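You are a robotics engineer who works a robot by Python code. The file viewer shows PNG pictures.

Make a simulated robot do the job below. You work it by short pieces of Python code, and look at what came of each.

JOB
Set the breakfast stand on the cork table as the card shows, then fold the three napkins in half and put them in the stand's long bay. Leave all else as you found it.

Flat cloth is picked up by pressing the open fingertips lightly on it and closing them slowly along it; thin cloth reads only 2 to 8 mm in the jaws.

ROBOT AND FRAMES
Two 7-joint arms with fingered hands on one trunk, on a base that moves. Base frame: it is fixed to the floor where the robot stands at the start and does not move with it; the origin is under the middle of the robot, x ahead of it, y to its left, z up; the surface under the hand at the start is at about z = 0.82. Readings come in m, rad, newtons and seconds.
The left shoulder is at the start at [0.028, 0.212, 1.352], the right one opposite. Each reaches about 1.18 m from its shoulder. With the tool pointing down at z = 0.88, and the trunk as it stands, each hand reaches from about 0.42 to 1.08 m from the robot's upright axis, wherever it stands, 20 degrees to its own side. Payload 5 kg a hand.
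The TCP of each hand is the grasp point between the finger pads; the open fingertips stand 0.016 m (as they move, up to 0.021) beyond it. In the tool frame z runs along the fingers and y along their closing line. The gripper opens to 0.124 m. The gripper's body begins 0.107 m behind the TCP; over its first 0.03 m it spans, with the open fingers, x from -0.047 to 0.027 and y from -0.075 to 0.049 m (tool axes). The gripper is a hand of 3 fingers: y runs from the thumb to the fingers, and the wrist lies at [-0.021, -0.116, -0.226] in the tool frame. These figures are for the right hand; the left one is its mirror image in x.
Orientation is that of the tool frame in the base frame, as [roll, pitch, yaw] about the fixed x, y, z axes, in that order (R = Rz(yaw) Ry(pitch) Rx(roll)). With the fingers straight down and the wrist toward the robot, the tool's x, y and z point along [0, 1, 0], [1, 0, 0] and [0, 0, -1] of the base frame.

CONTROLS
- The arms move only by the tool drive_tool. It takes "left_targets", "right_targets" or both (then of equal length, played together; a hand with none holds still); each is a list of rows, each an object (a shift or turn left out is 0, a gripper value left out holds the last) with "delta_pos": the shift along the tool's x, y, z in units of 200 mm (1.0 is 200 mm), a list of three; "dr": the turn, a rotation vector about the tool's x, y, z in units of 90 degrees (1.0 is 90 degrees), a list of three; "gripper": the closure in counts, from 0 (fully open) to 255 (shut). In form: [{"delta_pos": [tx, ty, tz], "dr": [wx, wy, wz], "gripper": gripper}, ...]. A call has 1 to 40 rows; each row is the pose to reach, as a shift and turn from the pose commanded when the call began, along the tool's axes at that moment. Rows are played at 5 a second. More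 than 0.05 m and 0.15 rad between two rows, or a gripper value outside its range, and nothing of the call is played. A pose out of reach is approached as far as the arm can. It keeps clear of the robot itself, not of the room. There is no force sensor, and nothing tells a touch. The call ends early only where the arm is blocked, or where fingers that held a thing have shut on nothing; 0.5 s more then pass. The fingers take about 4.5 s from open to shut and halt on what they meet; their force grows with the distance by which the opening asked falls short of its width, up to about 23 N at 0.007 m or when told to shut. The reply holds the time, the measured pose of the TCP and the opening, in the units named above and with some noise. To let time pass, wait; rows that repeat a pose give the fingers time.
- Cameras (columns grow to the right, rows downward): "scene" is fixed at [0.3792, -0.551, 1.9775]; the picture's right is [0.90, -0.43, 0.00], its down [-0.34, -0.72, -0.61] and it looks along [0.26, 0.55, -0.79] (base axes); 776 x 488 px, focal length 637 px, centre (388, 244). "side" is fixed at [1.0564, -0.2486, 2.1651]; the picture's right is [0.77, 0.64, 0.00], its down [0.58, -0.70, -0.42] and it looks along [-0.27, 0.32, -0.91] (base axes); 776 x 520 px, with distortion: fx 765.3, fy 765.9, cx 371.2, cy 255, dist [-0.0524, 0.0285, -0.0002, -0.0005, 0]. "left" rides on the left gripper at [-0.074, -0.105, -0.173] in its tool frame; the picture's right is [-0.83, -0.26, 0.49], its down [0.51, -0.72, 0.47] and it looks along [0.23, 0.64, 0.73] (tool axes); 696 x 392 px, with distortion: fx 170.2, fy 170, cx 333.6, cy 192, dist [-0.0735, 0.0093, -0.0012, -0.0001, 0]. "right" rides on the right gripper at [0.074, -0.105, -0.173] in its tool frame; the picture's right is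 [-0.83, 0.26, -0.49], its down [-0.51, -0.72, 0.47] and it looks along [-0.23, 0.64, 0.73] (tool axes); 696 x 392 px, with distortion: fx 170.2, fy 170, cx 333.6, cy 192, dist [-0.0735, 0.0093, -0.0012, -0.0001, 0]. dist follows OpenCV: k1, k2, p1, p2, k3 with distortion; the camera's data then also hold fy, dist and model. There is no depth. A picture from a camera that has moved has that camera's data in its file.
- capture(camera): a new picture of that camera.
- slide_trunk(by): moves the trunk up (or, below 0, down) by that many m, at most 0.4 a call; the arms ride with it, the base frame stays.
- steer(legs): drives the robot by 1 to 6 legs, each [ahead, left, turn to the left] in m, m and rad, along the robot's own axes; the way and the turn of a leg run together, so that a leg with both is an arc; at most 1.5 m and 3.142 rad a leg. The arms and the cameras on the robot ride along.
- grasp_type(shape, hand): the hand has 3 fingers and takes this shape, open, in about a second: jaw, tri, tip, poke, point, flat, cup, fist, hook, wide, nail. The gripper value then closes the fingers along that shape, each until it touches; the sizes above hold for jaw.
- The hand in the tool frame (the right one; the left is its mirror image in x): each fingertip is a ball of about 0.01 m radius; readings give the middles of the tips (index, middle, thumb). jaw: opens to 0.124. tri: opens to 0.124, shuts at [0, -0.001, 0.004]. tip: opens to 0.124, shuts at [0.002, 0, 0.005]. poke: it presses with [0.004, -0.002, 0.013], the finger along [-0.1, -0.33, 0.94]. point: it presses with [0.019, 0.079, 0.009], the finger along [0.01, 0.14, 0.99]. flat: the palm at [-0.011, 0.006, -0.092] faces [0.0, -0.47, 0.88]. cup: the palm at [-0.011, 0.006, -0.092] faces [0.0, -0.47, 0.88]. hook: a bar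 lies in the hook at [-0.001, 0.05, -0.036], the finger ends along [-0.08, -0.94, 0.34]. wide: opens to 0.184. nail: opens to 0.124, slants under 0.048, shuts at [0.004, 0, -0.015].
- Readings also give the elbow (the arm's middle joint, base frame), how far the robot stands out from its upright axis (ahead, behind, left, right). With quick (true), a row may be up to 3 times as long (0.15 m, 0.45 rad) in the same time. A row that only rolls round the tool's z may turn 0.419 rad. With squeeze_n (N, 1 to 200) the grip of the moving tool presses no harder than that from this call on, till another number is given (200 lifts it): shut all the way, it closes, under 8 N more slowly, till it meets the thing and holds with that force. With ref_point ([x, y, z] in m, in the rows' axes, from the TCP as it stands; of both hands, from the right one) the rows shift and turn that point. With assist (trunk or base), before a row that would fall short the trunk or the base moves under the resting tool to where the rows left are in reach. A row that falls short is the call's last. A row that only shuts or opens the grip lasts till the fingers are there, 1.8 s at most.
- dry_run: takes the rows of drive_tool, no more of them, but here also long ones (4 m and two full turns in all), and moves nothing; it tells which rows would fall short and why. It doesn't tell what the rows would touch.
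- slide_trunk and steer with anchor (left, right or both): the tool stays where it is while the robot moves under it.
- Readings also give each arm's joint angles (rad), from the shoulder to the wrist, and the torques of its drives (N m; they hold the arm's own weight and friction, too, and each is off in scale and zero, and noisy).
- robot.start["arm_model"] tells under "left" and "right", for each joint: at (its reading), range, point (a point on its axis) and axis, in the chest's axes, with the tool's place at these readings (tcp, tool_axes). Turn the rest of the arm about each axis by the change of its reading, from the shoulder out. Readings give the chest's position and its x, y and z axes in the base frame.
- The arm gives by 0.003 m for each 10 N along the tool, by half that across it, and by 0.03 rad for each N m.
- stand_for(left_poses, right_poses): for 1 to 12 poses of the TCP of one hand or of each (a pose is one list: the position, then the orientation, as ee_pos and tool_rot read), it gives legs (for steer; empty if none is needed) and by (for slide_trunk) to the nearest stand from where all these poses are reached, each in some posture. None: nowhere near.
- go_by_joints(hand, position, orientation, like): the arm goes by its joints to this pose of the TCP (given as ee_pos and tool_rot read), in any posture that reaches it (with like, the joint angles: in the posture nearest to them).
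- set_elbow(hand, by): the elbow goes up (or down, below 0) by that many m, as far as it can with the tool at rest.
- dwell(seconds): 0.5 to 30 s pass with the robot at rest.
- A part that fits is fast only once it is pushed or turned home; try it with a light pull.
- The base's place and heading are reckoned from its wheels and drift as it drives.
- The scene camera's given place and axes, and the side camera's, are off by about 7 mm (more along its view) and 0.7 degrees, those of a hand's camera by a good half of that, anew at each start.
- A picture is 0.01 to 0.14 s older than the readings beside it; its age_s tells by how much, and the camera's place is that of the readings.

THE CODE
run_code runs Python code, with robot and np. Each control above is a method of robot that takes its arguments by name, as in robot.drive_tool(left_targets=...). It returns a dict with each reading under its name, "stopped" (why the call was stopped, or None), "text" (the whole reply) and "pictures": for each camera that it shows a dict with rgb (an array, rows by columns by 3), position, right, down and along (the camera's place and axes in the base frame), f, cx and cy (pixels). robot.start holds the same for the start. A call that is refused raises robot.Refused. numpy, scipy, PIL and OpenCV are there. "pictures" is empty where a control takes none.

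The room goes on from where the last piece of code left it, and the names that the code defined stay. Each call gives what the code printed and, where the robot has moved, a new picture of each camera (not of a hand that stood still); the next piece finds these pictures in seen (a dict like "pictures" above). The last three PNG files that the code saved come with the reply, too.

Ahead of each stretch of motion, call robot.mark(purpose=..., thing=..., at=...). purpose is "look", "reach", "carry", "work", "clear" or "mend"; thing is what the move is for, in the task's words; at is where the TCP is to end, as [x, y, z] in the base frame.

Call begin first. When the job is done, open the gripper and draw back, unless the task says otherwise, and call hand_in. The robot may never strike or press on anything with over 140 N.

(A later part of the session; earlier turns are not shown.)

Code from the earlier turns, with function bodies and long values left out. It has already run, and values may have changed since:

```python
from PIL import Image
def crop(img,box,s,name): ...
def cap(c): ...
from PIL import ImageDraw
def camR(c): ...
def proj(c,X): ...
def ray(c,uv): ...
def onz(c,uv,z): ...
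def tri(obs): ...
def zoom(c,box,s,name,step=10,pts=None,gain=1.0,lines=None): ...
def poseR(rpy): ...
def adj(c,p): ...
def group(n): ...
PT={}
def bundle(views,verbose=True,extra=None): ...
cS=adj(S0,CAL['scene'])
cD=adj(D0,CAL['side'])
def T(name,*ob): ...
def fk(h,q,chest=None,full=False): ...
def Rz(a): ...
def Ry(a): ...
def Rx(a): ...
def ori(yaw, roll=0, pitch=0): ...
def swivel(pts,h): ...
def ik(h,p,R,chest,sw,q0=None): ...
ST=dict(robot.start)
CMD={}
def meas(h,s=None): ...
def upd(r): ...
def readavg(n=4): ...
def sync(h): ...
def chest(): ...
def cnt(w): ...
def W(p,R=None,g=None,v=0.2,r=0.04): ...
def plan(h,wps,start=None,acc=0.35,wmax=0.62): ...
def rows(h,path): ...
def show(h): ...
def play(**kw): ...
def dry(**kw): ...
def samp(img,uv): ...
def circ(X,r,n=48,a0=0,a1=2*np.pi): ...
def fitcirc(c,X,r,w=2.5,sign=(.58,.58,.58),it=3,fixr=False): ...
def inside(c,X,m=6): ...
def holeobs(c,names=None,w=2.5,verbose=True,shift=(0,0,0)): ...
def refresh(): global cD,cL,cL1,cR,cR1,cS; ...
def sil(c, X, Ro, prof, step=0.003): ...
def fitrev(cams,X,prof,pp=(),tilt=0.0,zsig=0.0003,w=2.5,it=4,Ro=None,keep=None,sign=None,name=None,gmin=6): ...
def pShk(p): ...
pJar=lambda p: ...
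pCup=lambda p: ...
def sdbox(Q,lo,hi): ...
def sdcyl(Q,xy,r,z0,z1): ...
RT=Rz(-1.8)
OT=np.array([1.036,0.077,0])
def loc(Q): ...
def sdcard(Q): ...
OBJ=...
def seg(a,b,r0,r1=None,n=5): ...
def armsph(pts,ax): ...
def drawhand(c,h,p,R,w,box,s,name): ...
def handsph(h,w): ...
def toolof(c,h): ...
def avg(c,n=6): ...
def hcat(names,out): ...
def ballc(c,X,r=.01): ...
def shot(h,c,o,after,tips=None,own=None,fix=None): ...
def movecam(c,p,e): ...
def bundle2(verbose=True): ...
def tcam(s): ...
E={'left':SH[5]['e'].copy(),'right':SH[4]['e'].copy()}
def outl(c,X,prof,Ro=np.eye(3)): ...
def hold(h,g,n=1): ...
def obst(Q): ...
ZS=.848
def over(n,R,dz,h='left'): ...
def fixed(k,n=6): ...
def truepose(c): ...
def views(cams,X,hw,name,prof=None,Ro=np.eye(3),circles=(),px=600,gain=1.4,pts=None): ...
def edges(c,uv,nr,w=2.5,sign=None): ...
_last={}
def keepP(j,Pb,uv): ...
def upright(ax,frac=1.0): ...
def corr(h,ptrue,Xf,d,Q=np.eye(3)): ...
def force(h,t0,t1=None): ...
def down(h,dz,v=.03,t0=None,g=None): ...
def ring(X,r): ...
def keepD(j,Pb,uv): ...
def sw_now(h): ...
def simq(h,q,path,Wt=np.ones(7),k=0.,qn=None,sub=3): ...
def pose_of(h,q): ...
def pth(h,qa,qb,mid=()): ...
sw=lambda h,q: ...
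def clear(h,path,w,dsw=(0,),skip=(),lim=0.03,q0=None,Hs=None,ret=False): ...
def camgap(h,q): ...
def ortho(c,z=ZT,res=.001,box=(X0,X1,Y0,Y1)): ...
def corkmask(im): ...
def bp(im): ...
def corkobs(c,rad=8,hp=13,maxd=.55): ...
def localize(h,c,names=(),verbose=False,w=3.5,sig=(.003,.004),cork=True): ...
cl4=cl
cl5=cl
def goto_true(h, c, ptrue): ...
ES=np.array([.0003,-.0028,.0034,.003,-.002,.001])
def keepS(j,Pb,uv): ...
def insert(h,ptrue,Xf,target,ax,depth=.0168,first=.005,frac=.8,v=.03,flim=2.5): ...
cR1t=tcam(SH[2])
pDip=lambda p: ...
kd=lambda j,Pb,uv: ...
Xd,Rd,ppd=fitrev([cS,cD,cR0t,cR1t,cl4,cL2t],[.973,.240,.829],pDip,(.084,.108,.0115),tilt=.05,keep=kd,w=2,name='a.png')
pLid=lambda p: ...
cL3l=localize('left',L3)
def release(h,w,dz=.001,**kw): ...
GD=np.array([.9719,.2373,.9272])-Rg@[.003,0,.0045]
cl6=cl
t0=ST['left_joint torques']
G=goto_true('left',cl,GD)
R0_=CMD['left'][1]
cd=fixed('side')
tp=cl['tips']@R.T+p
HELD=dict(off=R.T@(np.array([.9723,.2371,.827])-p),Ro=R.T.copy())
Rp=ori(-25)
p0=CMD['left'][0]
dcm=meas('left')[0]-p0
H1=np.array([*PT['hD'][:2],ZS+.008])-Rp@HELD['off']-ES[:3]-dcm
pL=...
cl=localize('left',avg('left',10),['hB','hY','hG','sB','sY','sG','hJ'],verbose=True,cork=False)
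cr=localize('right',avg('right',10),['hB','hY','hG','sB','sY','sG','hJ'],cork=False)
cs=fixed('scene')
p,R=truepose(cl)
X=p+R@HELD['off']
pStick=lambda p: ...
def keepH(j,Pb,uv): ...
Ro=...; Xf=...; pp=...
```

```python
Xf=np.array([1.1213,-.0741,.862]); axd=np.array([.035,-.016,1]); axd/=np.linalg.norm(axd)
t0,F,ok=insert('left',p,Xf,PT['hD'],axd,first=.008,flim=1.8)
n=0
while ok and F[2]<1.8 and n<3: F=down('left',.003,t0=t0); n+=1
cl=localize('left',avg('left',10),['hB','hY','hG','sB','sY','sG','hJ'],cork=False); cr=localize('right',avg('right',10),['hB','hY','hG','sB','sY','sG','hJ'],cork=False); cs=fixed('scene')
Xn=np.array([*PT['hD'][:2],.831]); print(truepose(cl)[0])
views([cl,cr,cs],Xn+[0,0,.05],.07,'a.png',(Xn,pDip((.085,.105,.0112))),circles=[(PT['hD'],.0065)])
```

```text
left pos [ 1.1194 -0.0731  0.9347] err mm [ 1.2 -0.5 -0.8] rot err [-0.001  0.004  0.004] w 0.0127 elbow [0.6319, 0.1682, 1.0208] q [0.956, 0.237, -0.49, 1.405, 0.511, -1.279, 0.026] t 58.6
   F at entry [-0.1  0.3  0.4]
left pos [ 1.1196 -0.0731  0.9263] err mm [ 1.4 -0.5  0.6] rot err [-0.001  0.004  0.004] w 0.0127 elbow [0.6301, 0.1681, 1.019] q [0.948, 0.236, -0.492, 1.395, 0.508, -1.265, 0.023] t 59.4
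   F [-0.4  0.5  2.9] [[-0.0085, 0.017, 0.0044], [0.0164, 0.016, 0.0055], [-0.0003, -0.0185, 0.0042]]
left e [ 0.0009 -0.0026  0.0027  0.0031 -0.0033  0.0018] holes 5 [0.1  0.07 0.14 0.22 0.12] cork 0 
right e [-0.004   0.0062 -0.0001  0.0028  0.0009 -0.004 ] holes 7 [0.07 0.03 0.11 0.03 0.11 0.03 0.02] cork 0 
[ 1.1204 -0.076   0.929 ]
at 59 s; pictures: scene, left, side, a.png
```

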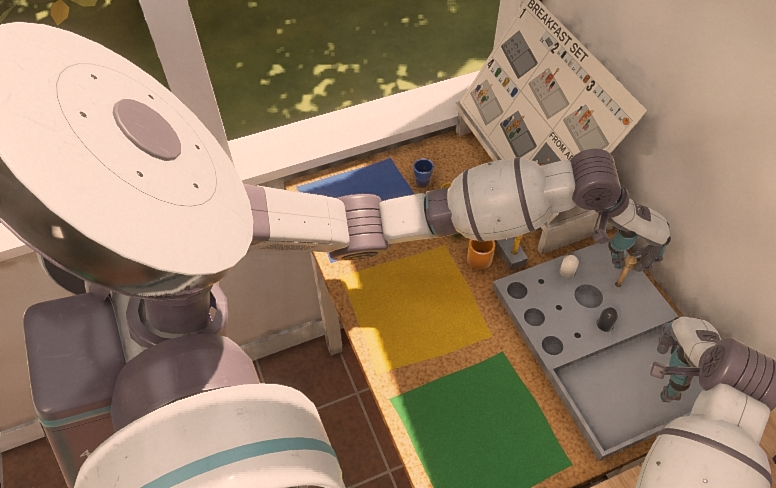

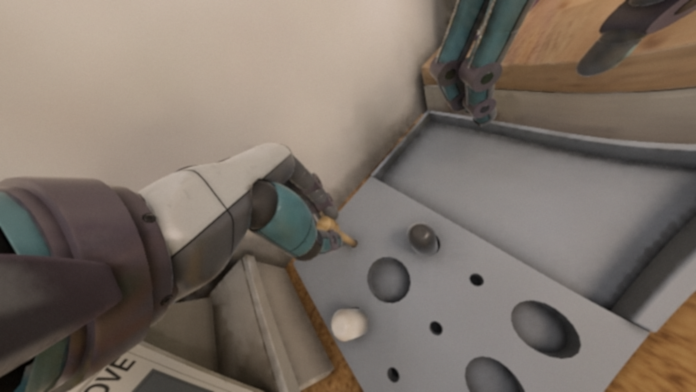

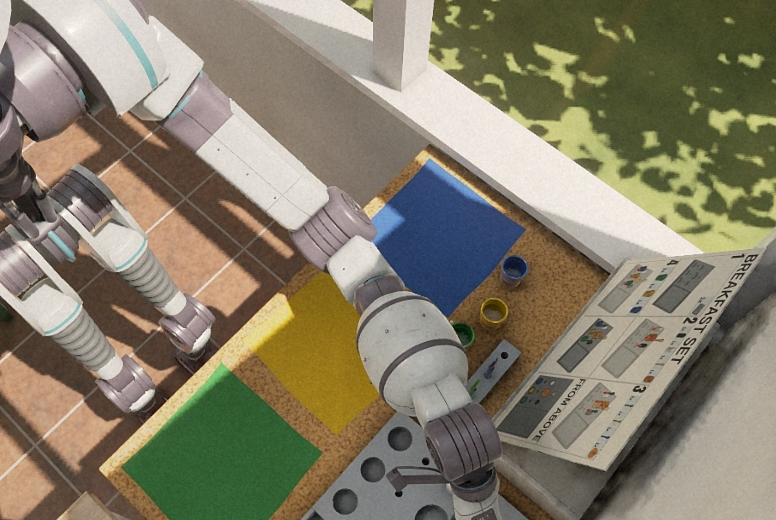

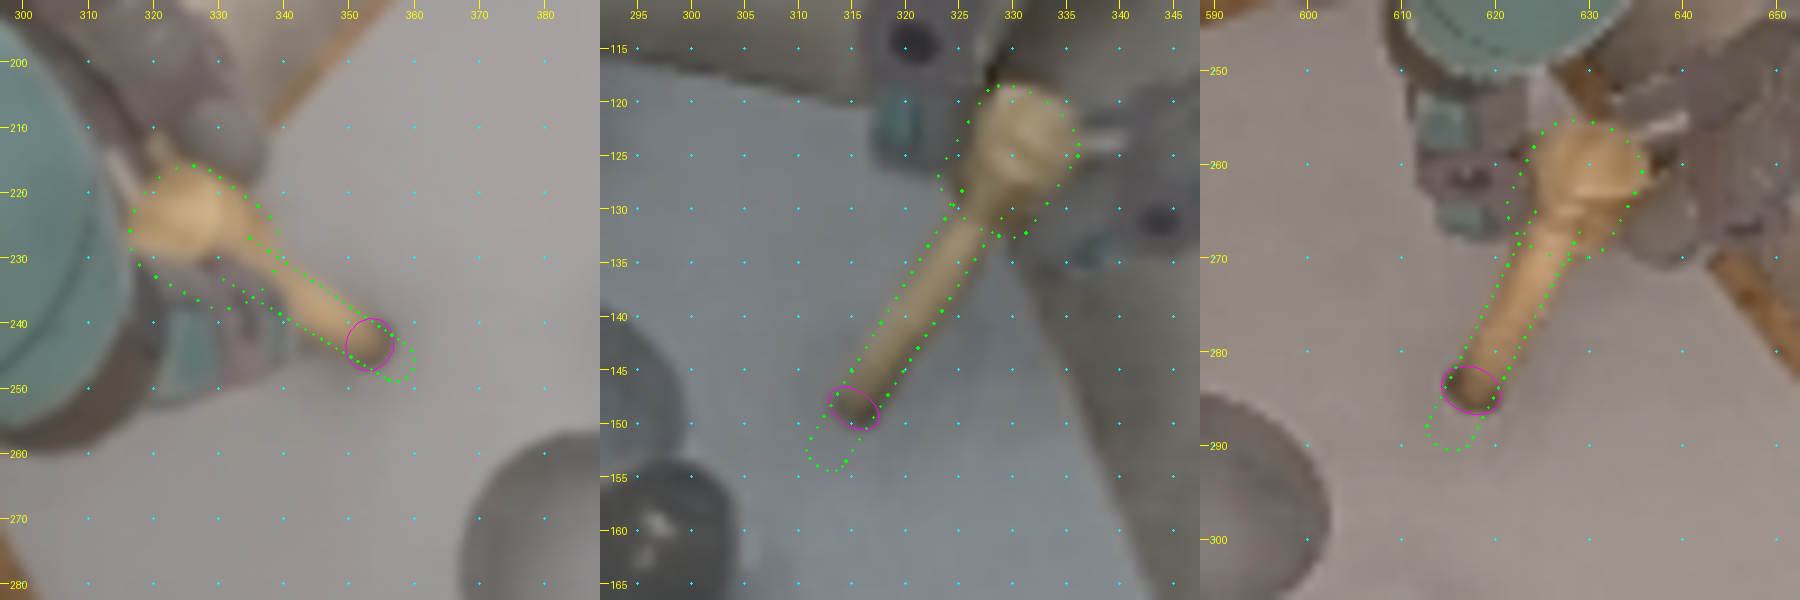

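```python
OBJ['dipH']=[*PT['hD'][:2],.006,.92]; 
_obst3=obst
def obst(Q):
    o=_obst3(Q)
    if 'dipH' in OBJ: o['diphead']=sdcyl(Q,PT['hD'][:2],.014,.914,.938)
    return o
Xj=fitrev([cS,cD,cR1t,cl6,cl4],[.900,.118,.823],pJar((.028,.056)),w=1.5)[0]
E['left']=np.array([.0015,-.0028,.003,.002,-.003,.002])
p0,R0_=CMD['left']; dcm=meas('left')[0]-p0
for yaw in(-65,-72,-80,-90):
    Rg=ori(yaw); GJ=np.array([Xj[0],Xj[1],.866])-Rg@[.003,0,.0045]; G=GJ-E['left'][:3]
    pL=plan('left',[W(p0+[0,0,.045],v=.1,r=.02),W([.97,-.02,1.01],ori(yaw*.75),r=.06),W(G+[0,0,.1],Rg,r=.04),W(G+[0,0,.04],Rg,v=.1,r=.01),W(G,v=.05)])
    print(yaw,end=' '); q=clear('left',pL,.072,lim=.025,skip=('jar','dipH','diphead'))
for yaw in(-40,-46,-52,-58):
    Rg=ori(yaw); G=np.array([*PT['hJ'][:2],.874])-Rg@[.003,0,.0045]-E['left'][:3]
    print(yaw,end=' '); clear('left',[(G+[0,0,z],Rg) for z in(.08,.06,.04,.02,0)],.066,lim=.025)
```

```text
fit [0.9001 0.1177 0.8238] axis [-0. -0.  1.] shape [] med res [(93, np.float64(0.22)), (94, np.float64(0.28)), (95, np.float64(0.2)), (94, np.float64(0.21)), (94, np.float64(0.35))]
-65 left rows 19 sw 28..44 end 44 q [ 0.55  0.65 -0.28  1.75  1.18 -1.39 -0.77] limit margin 0.49 (j6) cam-forearm 0.023 [('hand:spY', 0.009, 18), ('hand:rack', 0.015, 18), ('hand:cupG', 0.017, 18), ('hand:stand', 0.024, 18)]
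-72 left rows 19 sw 28..44 end 44 q [ 0.59  0.65 -0.3   1.71  1.24 -1.43 -0.89] limit margin 0.46 (j6) cam-forearm 0.011 [('hand:cupG', 0.013, 16), ('hand:spY', 0.014, 17), ('hand:rack', 0.018, 18), ('hand:stand', 0.023, 18)]
-80 left rows 20 sw 28..45 end 45 q [ 0.63  0.65 -0.33  1.66  1.3  -1.49 -1.02] limit margin 0.41 (j6) cam-forearm -0.003 [('hand:cupG', 0.011, 19), ('hand:spY', 0.02, 19), ('hand:stand', 0.023, 19), ('hand:rack', 0.023, 19)]
-90 left rows 21 sw 28..45 end 45 q [ 0.68  0.65 -0.37  1.61  1.36 -1.57 -1.17] limit margin 0.34 (j6) cam-forearm -0.018 [('hand:cupG', 0.01, 20), ('hand:stand', 0.024, 20)]
-40 left rows 5 sw 31..32 end 32 q [ 0.83  0.31 -0.51  1.51  0.68 -1.26 -0.21] limit margin 0.62 (j6) cam-forearm 0.072 [('hand:diphead', 0.003, 4), ('hand:dipH', 0.013, 4), ('hand:stand', 0.016, 4), ('hand:pep', 0.018, 4)]
-46 left rows 5 sw 32..33 end 33 q [ 0.85  0.32 -0.52  1.48  0.77 -1.26 -0.32] limit margin 0.62 (j6) cam-forearm 0.063 [('hand:diphead', 0.009, 4), ('hand:pep', 0.013, 4), ('hand:stand', 0.016, 4), ('hand:dipH', 0.019, 4), ('hand:salt', 0.021, 4)]
-52 left rows 5 sw 34..34 end 34 q [ 0.88  0.33 -0.53  1.45  0.85 -1.27 -0.44] limit margin 0.62 (j6) cam-forearm 0.054 [('hand:pep', 0.008, 4), ('hand:diphead', 0.014, 4), ('hand:stand', 0.016, 4), ('hand:salt', 0.017, 4)]
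-58 left rows 5 sw 35..35 end 35 q [ 0.9   0.34 -0.55  1.41  0.94 -1.28 -0.55] limit margin 0.61 (j6) cam-forearm 0.045 [('hand:pep', 0.004, 4), ('hand:salt', 0.013, 4), ('hand:stand', 0.016, 4), ('hand:diphead', 0.019, 4)]
at 59 s; pictures: none, as the robot has not moved
```

```python
robot.mark(purpose='clear',thing='honey dipper',at=(CMD['left'][0]+[0,0,.045]).tolist())
r=release('left',.04)
p0,R0_=CMD['left']; dcm=meas('left')[0]-p0
Rg=ori(-72); GJ=np.array([Xj[0],Xj[1],.866])-Rg@[.003,0,.0045]; G=GJ-E['left'][:3]-dcm
pL=plan('left',[W(p0+[0,0,.045],v=.1,r=.02),W([.97,-.02,1.01],ori(-54),cnt(.074),r=.06),W(G+[0,0,.1],Rg,cnt(.074),r=.04),W(G+[0,0,.04],Rg,v=.1,r=.01),W(G,v=.05)])
robot.mark(purpose='reach',thing='honey jar',at=G.tolist())
r=play(left=pL); print(sw_now('left'))
cl=localize('left',avg('left',10),['hB','hY','hG']); p,R=truepose(cl); print(p,GJ,(GJ-p)*1000); cs=fixed('scene'); cd=fixed('side'); tp=cl['tips']@R.T+p
views([cl,cs,cd],Xj+[0,0,.04],.075,'a.png',(Xj,pJar((.028,.056))),pts=tp)
```

```text
left pos [ 1.1194 -0.0732  0.9263] err mm [ 1.2 -0.6 -0.4] rot err [-0.001  0.004  0.005] w 0.0375 elbow [0.6301, 0.1681, 1.019] q [0.948, 0.236, -0.492, 1.396, 0.508, -1.267, 0.024] t 61.0
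left pos [0.8958 0.1197 0.8677] err mm [ 1.2 -0.4 -0.2] rot err [ 0.006 -0.001  0.004] w 0.0703 elbow [0.464, 0.3569, 1.0028] q [0.588, 0.66, -0.307, 1.716, 1.241, -1.426, -0.881] t 65.5
45.253192161272196
left e [ 0.0014 -0.0027  0.0021 -0.0003 -0.0046  0.0017] holes 3 [0.41 0.31 0.27] cork 101 0.16
[0.8972 0.1174 0.8697] [0.8972 0.1168 0.8705] [ 0.0133 -0.6294  0.7785]
at 65 s; pictures: scene, left, side, a.png
```

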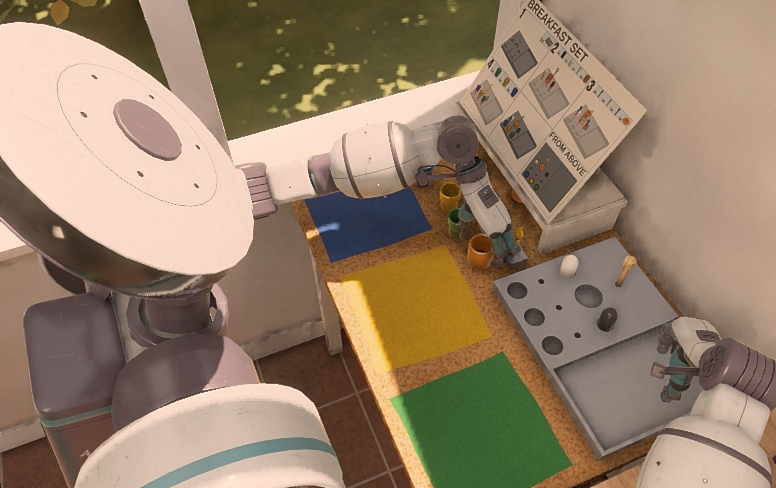

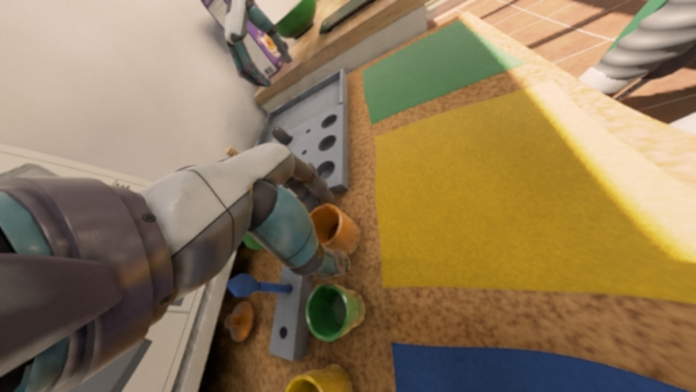

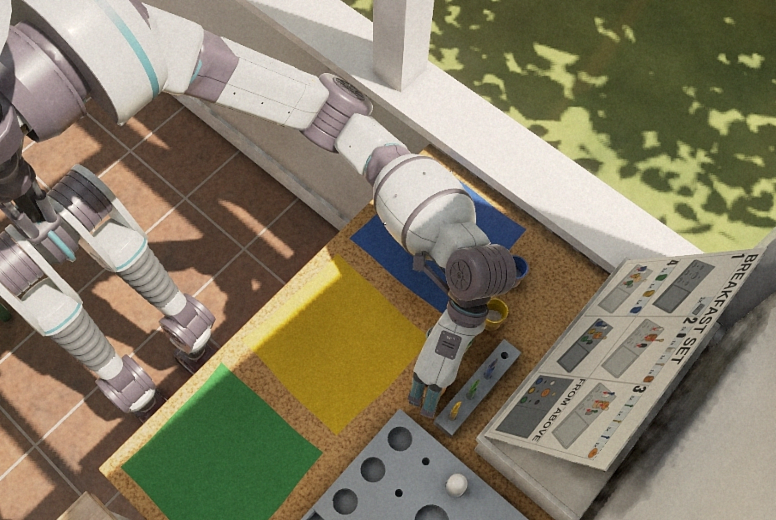

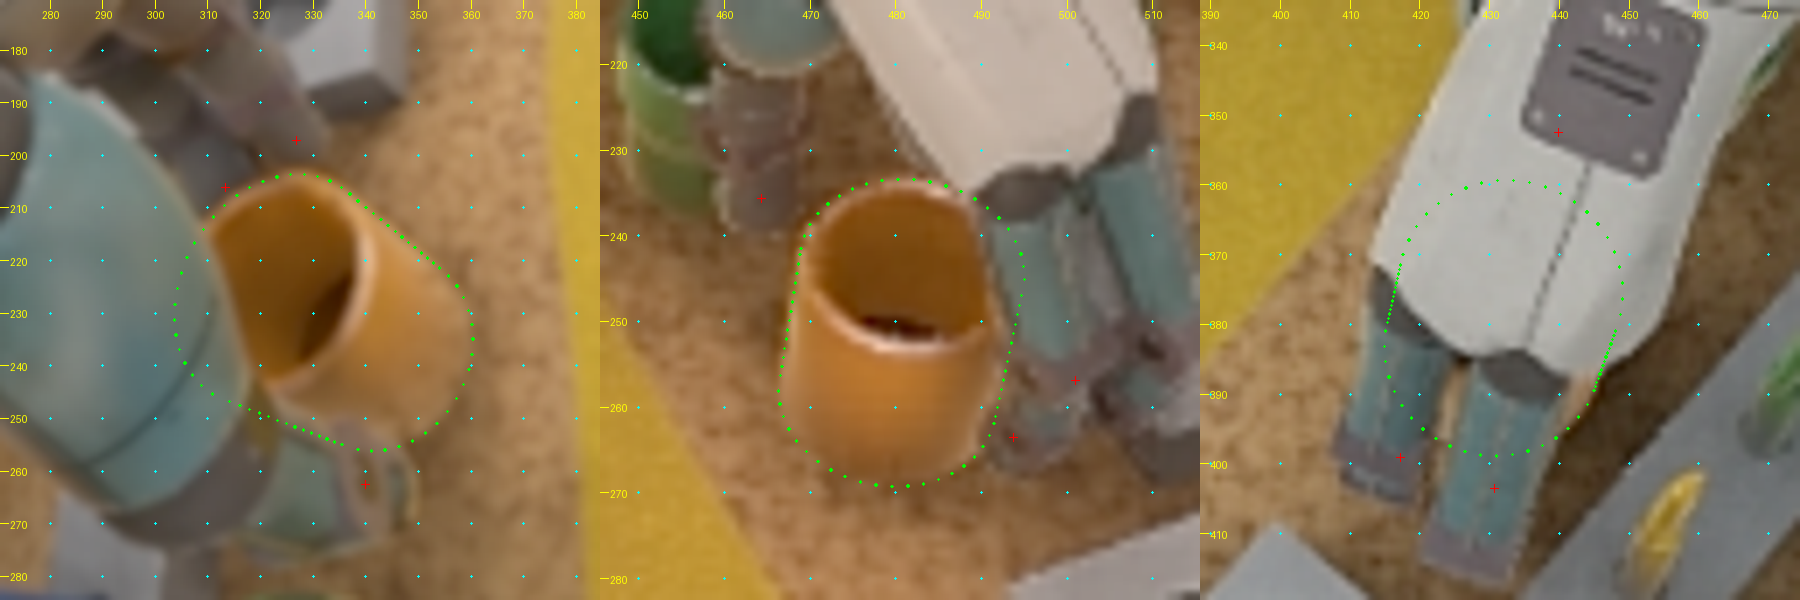

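```python
cl7=cl; E['left']=cl['e'].copy()
G=goto_true('left',cl,GJ); R0_=CMD['left'][1]
r=play(left=[(G,R0_,None),(G,R0_,255),(G,R0_,255)],squeeze_n=14); print(ST['left_fingertips'])
cl=localize('left',avg('left',10),['hB','hY','hG']); p,R=truepose(cl); cs=fixed('scene')
Xj2,Roj,_=fitrev([cl,cs],Xj,pJar((.028,.056)),w=1.5,tilt=.01,keep=lambda j,Pb,uv:(uv[:,0]>322)&(uv[:,1]<245) if j==0 else uv[:,0]<488,name='b.png')
HELD=dict(off=R.T@(Xj2-p),Ro=R.T@Roj); OBJ.pop('jar',None)
assert .04<ST['left_gripper_width']<.058
Rp=ori(-48); p0=CMD['left'][0]; dcm=meas('left')[0]-p0; ES=np.array([.0005,-.0028,.003,.002,-.003,.001])
H1=np.array([*PT['hJ'][:2],ZS+.006])-Rp@HELD['off']-ES[:3]-dcm
pL=plan('left',[W(p0+[-.003,0,.115],v=.15,r=.04),W([.93,-.02,.995],ori(-55),r=.05),W(H1+[0,0,.085],Rp,r=.03),W(H1+[0,0,.03],Rp,v=.1,r=.01),W(H1,v=.05)])
q,best=clear('left',pL,.05,lim=.03,ret=True); assert min(v[0] for v in best.values())>.005
robot.mark(purpose='carry',thing='honey jar',at=H1.tolist())
r=play(left=pL); print(sw_now('left'))
E['left']=ES.copy()
cl=localize('left',avg('left',10),['hB','hY','hG','sB','sY','sG'],cork=False); cr=localize('right',avg('right',10),['hB','hY','hG','sB','sY','sG'],cork=False); cs=fixed('scene')
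p,R=truepose(cl); X=p+R@HELD['off']; Ro=R@HELD['Ro']; print(X,PT['hJ'])
views([cl,cr,cs],X+[0,0,.02],.065,'a.png',(X,pJar((.028,.056))),Ro,circles=[(PT['hJ'],.0295)])
```

```text
left pos [0.8955 0.1192 0.8679] err mm [ 0.9 -0.3 -0.8] rot err [ 0.006 -0.001  0.004] w 0.0468 elbow [0.4628, 0.3568, 1.0031] q [0.588, 0.66, -0.307, 1.719, 1.239, -1.426, -0.88] t 67.3
[[-0.009, 0.0305, 0.0053], [0.0155, 0.0327, 0.0051], [-0.0007, -0.0361, 0.0028]]
left e [ 0.0014 -0.0026  0.0021 -0.0005 -0.0047  0.0017] holes 3 [0.41 0.31 0.28] cork 101 0.16
fit [0.9001 0.1183 0.8239] axis [-0.0124 -0.002   0.9999] shape [] med res [(38, np.float64(0.16)), (59, np.float64(0.21))]
left rows 18 sw 33..45 end 33 q [ 0.88  0.33 -0.52  1.5   0.81 -1.3  -0.34] limit margin 0.45 (j6) cam-forearm 0.012 [('hand:diphead', 0.012, 16), ('hand:spY', 0.016, 0), ('hand:pep', 0.016, 17), ('hand:dipH', 0.022, 17), ('hand:cupG', 0.023, 0), ('hand:salt', 0.023, 16), ('hand:rack', 0.027, 0)]
left pos [ 1.0472 -0.0725  0.8976] err mm [ 1.5 -0.8 -0.2] rot err [-0.001  0.004 -0.002] w 0.0463 elbow [0.6, 0.2089, 1.0049] q [0.88, 0.326, -0.518, 1.487, 0.805, -1.302, -0.346] t 71.4
33.258086029802996
left e [ 0.0007 -0.0029  0.0023  0.001  -0.0026  0.0005] holes 6 [0.13 0.07 0.11 0.16 0.2  0.06] cork 0 
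right e [-0.004   0.0064 -0.0002  0.0026  0.0006 -0.0038] holes 6 [0.03 0.04 0.1  0.04 0.09 0.04] cork 0 
[ 1.05   -0.073   0.8538] [ 1.0493 -0.0728  0.848 ]
at 71 s; pictures: scene, left, side, b.png, a.png
```

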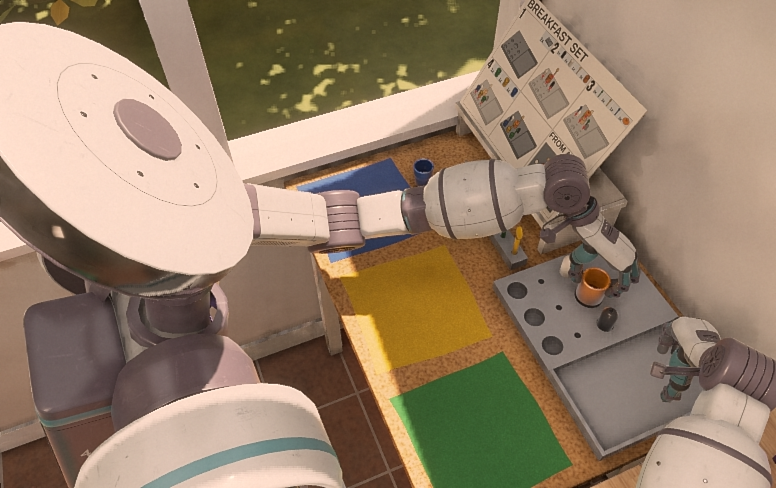

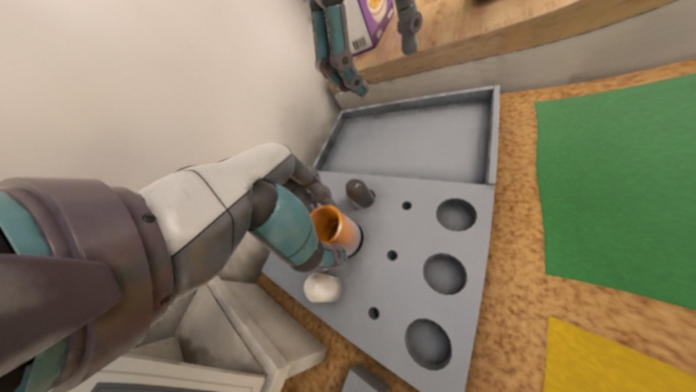

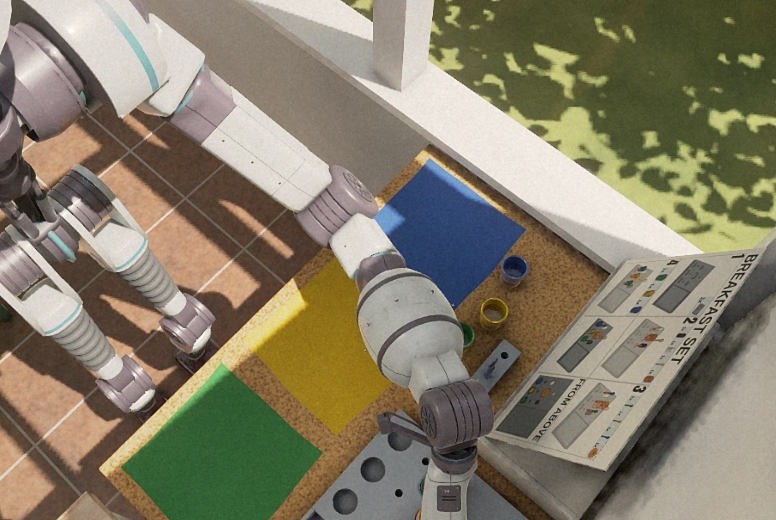

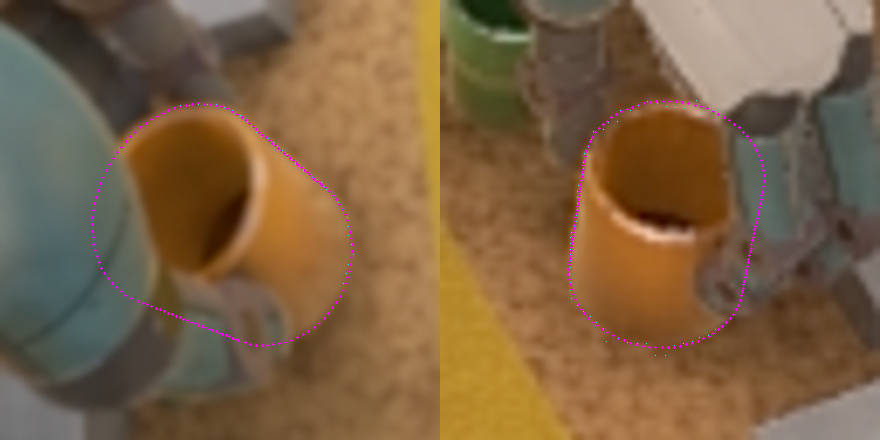

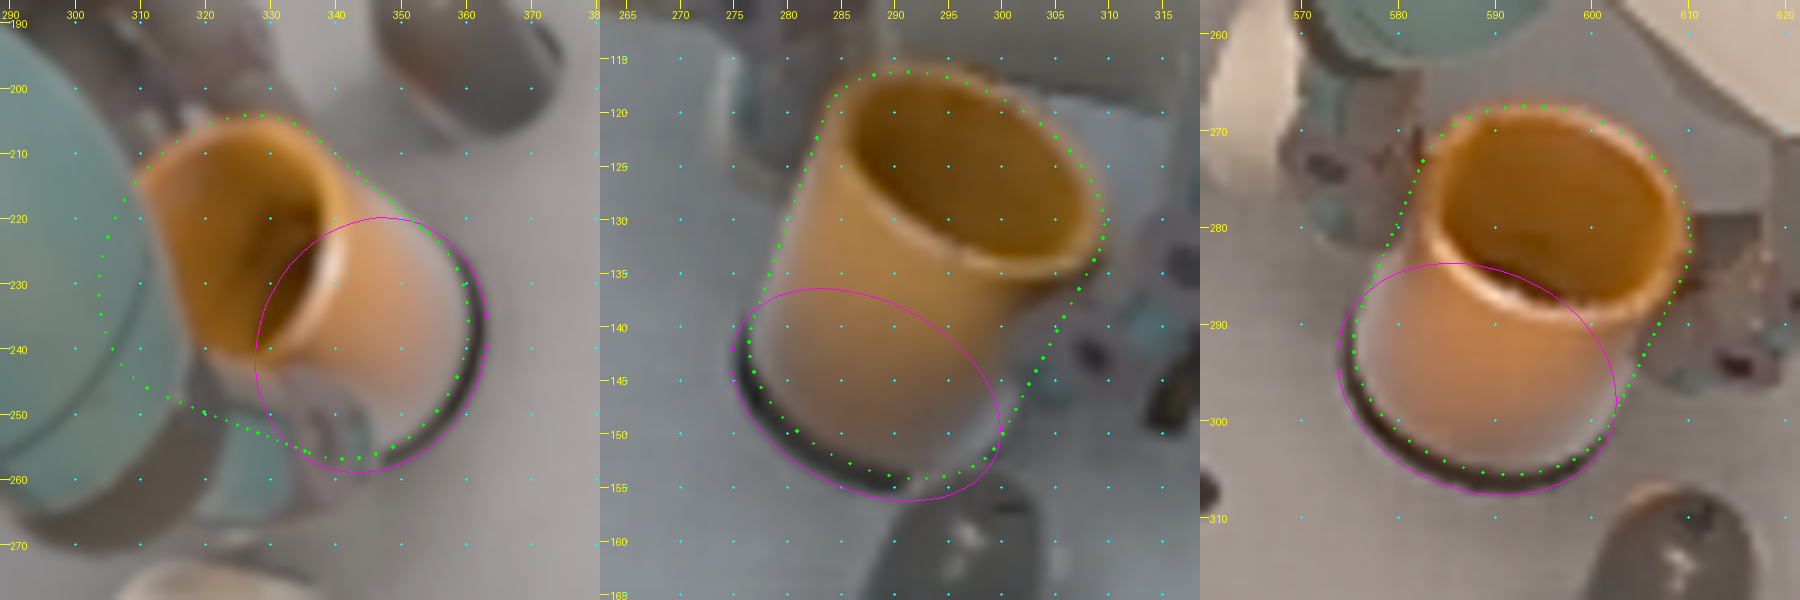

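```python
def keepJ(j,Pb,uv):
    foot=Pb[:,2]<1e-4; top=Pb[:,2]>.0555
    m=[(foot&(uv[:,0]>348)&(uv[:,1]>226))|(top&(uv[:,0]>322)&(uv[:,1]<215)),(foot&(uv[:,0]<290))|top,(foot&(uv[:,0]<599))|top][j]
    _last['s']=np.where(foot[m][:,None],np.ones(3)*-.58,np.array([-.8,-.2,.55])); return m
Xf,Ro,_=fitrev([cl,cr,cs],X,pJar((.028,.056)),Ro=Ro,tilt=.03,zsig=.0015,w=1.3,keep=keepJ,sign=lambda c,uv:_last['s'],name='a.png')
d=PT['hJ']-Xf; print((d*1000).round(1)); assert np.abs(d[:2]).max()<.003
t0,F,ok=insert('left',p,Xf,PT['hJ'],Ro[:,2],frac=.6)
n=0
while ok and F[2]<1.8 and n<2: F=down('left',.002,t0=t0); n+=1
cr=localize('right',avg('right',10),['hB','hY','hG','sB','sY','sG'],cork=False); cs=fixed('scene')
Xn=np.array([*PT['hJ'][:2],.831])
views([cr,cs],Xn+[0,0,.035],.06,'b.png',(Xn,pJar((.028,.056))),circles=[(PT['hJ'],.0295)])
```

```text
fit [ 1.0495 -0.0728  0.8555] axis [-0.0067  0.0089  0.9999] shape [] med res [(24, np.float64(0.08)), (48, np.float64(0.18)), (54, np.float64(0.13))]
[-0.2 -0.  -7.5]
left pos [ 1.047  -0.0729  0.8847] err mm [ 1.4 -0.9 -0.6] rot err [ 0.002 -0.004 -0.002] w 0.0463 elbow [0.596, 0.208, 1.002] q [0.869, 0.325, -0.525, 1.477, 0.794, -1.285, -0.354] t 72.3
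   F at entry [-0.3  0.2  0.1]
left pos [ 1.0473 -0.0725  0.8739] err mm [ 1.7 -0.5  1.4] rot err [ 0.002 -0.004 -0.002] w 0.0463 elbow [0.594, 0.2059, 0.9989] q [0.862, 0.321, -0.527, 1.459, 0.792, -1.265, -0.365] t 73.1
   F [-0.5  0.8  4.2] [[-0.009, 0.0305, 0.0053], [0.0155, 0.0327, 0.0051], [-0.0004, -0.0359, 0.0046]]
right e [-0.004   0.006   0.0002  0.0025  0.0008 -0.0038] holes 6 [0.07 0.   0.1  0.1  0.04 0.07] cork 0
at 73 s; pictures: scene, left, side, a.png, b.png
```

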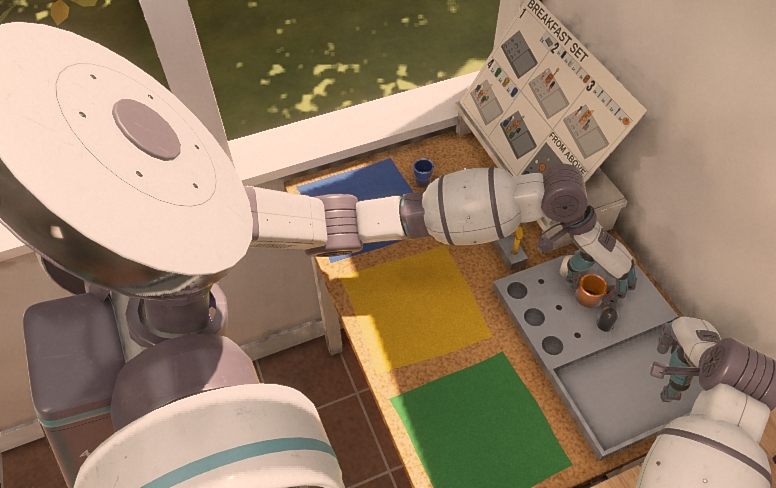

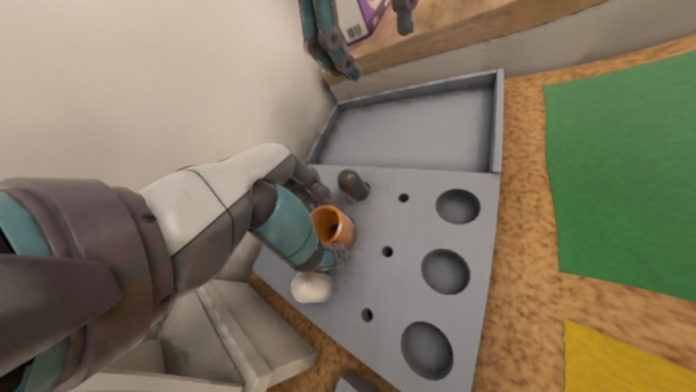

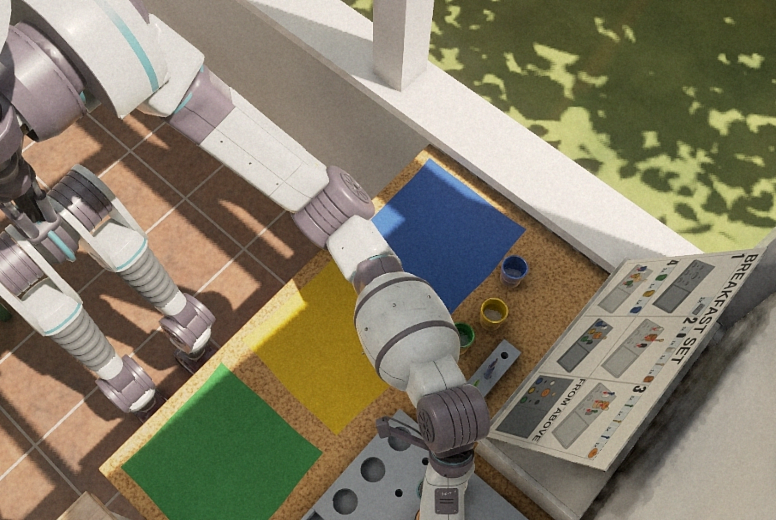

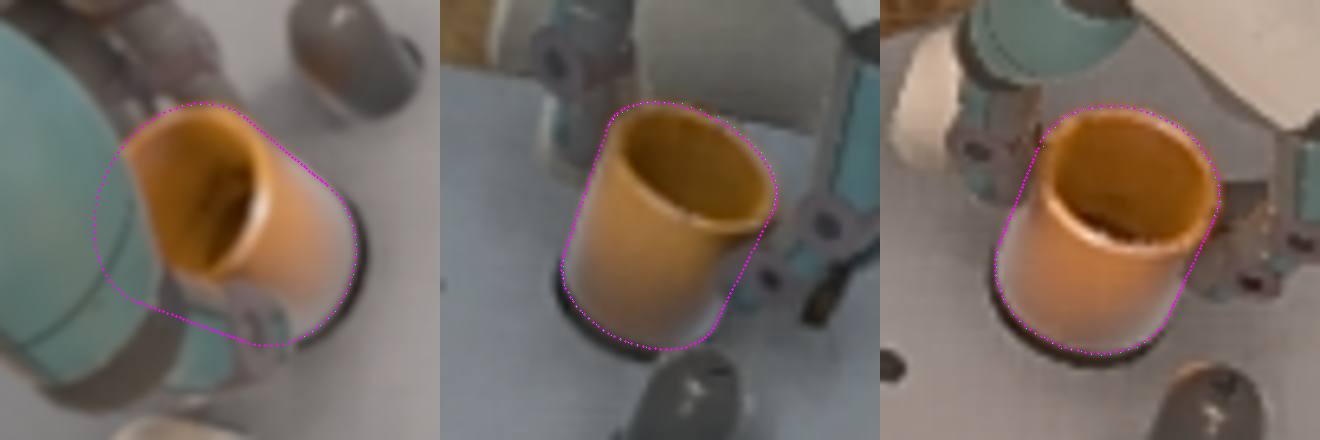

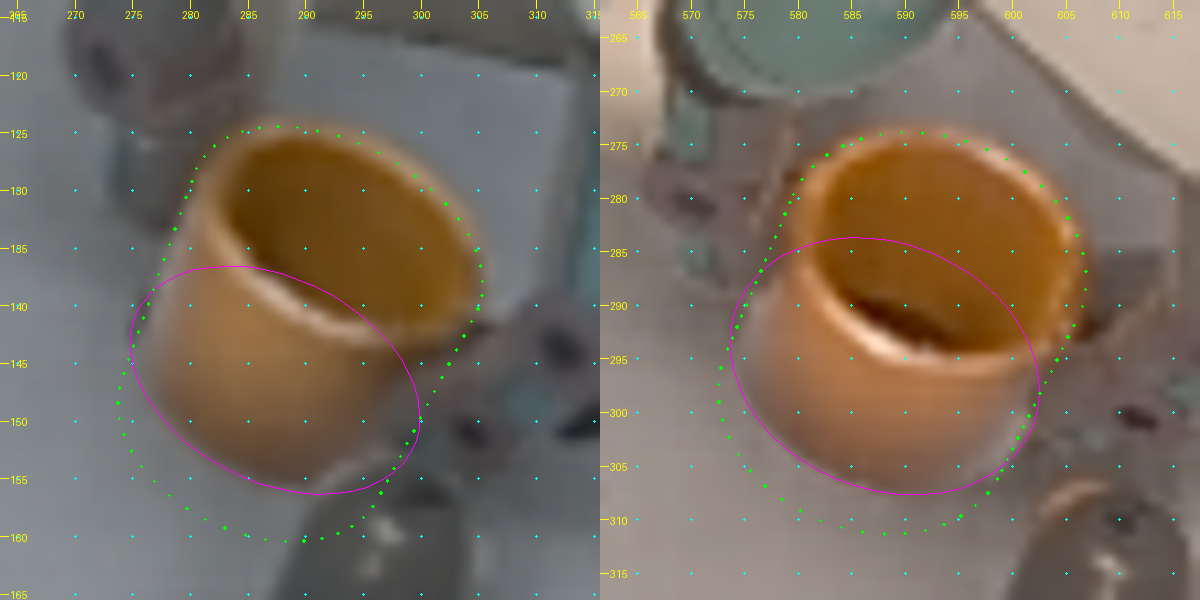

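```python
OBJ['jar']=[*PT['hJ'][:2],.028,.888]
Xl=np.array([1.084,.236,.823])
views([cl7,cl5,cL3l,cl4],Xl+[0,0,.015],.045,'a.png',px=500,gain=1.9)
def shelfline(dx,z): return np.array([OT+RT@[dx,y,0]+[-.003,-.001,z] for y in np.linspace(0,.42,30)])
zoom(cl7,(170,230,320,392),6,'t1.png',gain=1.7,step=0); zoom(cl5,(285,50,375,290),4,'t2.png',gain=1.7,step=0,lines=[proj(cl5,shelfline(-.008,z)) for z in(.898,.924)]); zoom(cl7,(170,230,320,392),6,'t3.png',gain=1.7,step=0,lines=[proj(cl7,shelfline(-.008,z)) for z in(.898,.924)]); hcat(['t1.png','t2.png','t3.png'],'b.png')
im=np.array(Image.open('a.png')); Image.fromarray(im).save('a.png')
```

```text
at 73 s; pictures: a.png
```

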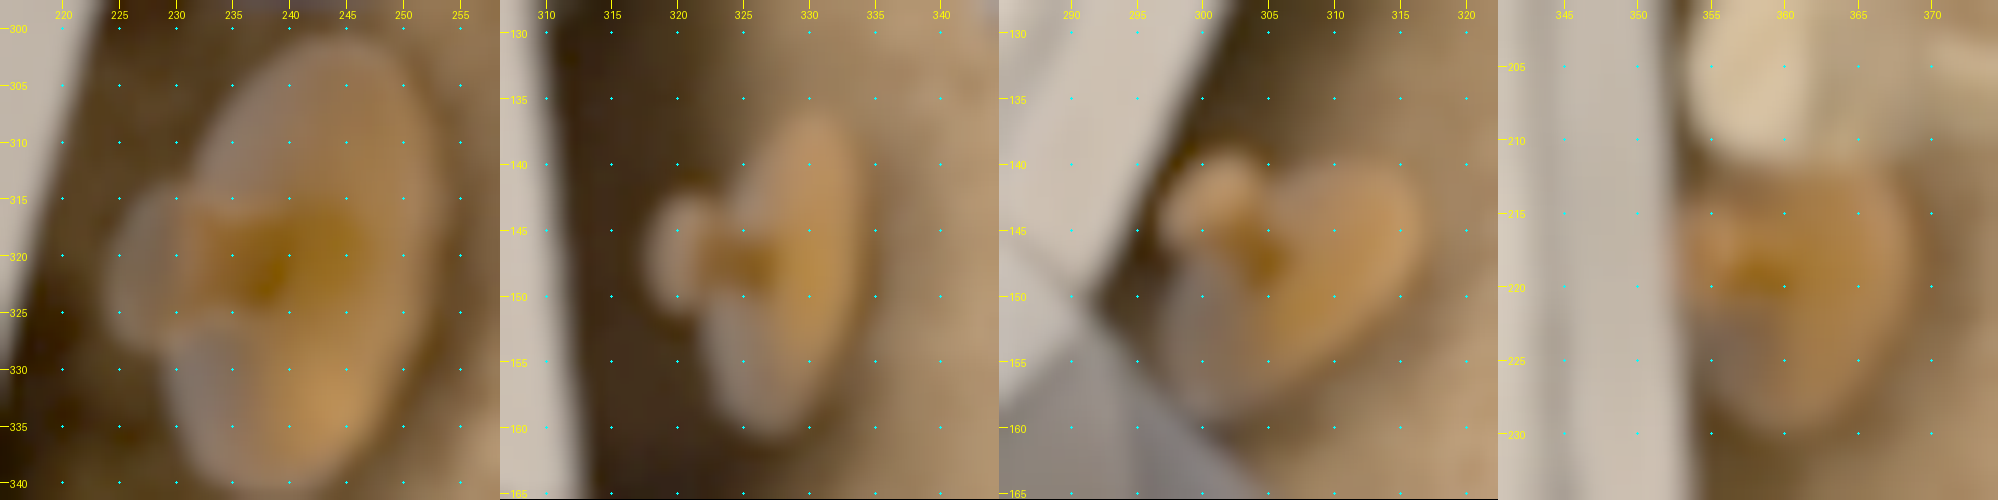

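```python
def hcat(names,out):
    ims=[np.array(TMP.pop(n) if n in TMP else Image.open(n).convert('RGB')) for n in names]; H_=max(i.shape[0] for i in ims)
    Image.fromarray(np.hstack([np.pad(i,((0,H_-i.shape[0]),(0,0),(0,0))) for i in ims])).save(out)
TMP={}
def zoomim(c,box,s,step=10,pts=None,gain=1.0,lines=None,dots=None):
    img=c['rgb'] if isinstance(c,dict) else c
    if gain!=1: img=(255*(img/255.)**(1/gain)).astype(np.uint8)
    im=Image.fromarray(img).crop(box); im=im.resize((int(round(im.width*s)),int(round(im.height*s))),Image.BICUBIC); d=ImageDraw.Draw(im)
    T_=lambda u,v:((u+.5-box[0])*s,(v+.5-box[1])*s)
    if step:
        for u in range((box[0]//step+1)*step,box[2],step):
            d.line([T_(u,0)[0],0,T_(u,0)[0],8],fill=(255,255,0)); d.text((T_(u,0)[0]-8,9),str(u),fill=(255,255,0))
            for v in range((box[1]//step+1)*step,box[3],step): x,y=T_(u,v); d.ellipse([x-1,y-1,x+1,y+1],fill=(0,255,255))
        for v in range((box[1]//step+1)*step,box[3],step): d.line([0,T_(0,v)[1],8,T_(0,v)[1]],fill=(255,255,0)); d.text((10,T_(0,v)[1]-5),str(v),fill=(255,255,0))
    for u,v in([] if pts is None else pts): x,y=T_(u,v); d.line([x-4,y,x+4,y],fill=(255,0,0)); d.line([x,y-4,x,y+4],fill=(255,0,0))
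    for L in lines or []: d.line([T_(u,v) for u,v in L],fill=(255,0,255))
    for u,v in([] if dots is None else dots): x,y=T_(u,v); d.ellipse([x-1.2,y-1.2,x+1.2,y+1.2],fill=(0,255,0))
    return np.array(im)
def row(ims): H_=max(i.shape[0] for i in ims); return np.hstack([np.pad(i,((0,H_-i.shape[0]),(0,0),(0,0))) for i in ims])
def save(ims,name): Image.fromarray(row(ims) if isinstance(ims,list) else ims).save(name)
def views(cams,X,hw,name,prof=None,Ro=np.eye(3),circles=(),px=600,gain=1.4,pts=None):
    ims=[]
    for c in cams:
        uv=proj(c,X)[0]; k=int(hw*c['f']/np.linalg.norm(np.array(X)-c['position']))+1; b=(int(uv[0])-k,int(uv[1])-k,int(uv[0])+k,int(uv[1])+k)
        ims.append(zoomim(c,b,px/(2*k),5 if k<30 else 10,None if pts is None else proj(c,pts),gain,[proj(c,ring(x,r)) for x,r in circles],None if prof is None else outl(c,np.array(prof[0]),prof[1],Ro)))
    save(ims,name)
Xk=T('knob top',(cl7,(227.6,321)),(cl5,(320.2,146.7)),(cL3l,(300.6,142.7)))
Xb=T('disc',(cl7,(241,321)),(cl5,(328.1,148.4)),(cL3l,(306.5,149.5)))
pLid=lambda p:[(0,0),(0,.0225),(p[0],.0225),(p[0],p[1]),(p[0]+.004,p[1]),(p[0]+.005,.006),(p[2]-.006,.006),(p[2]-.005,p[3]),(p[2],p[3]),(p[2],0)]
kl=lambda j,Pb,uv:np.hypot(Pb[:,0],Pb[:,1])>.009
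def kl(j,Pb,uv):
    r_=np.hypot(Pb[:,0],Pb[:,1]); return (r_>.025)|((r_>.009)&(r_<.015))
Xl,_,ppl=fitrev([cl7,cl5,cL3l],[Xk[0],Xk[1],.823],pLid,(.007,.028,.031,.011),w=1.5,keep=kl,name='a.png',gmin=4)
save([zoomim(cl7,(170,230,320,392),5,gain=1.7,step=10),zoomim(cl5,(285,50,375,290),4,gain=1.7,step=10,lines=[proj(cl5,shelfline(-.008,z)) for z in(.898,.924)]),zoomim(cl7,(170,230,320,392),5,gain=1.7,step=0,lines=[proj(cl7,shelfline(-.008,z)) for z in(.898,.924)])],'b.png')
```

```text
knob top [1.0847 0.236  0.8538] 0.2
disc [1.0837 0.2371 0.8315] 0.5
fit [1.085 0.236 0.823] axis [ 0. -0.  1.] shape [0.0065 0.0277 0.0321 0.0083] med res [(60, np.float64(0.22)), (59, np.float64(0.35)), (61, np.float64(0.27))]
at 73 s; pictures: a.png, b.png
```

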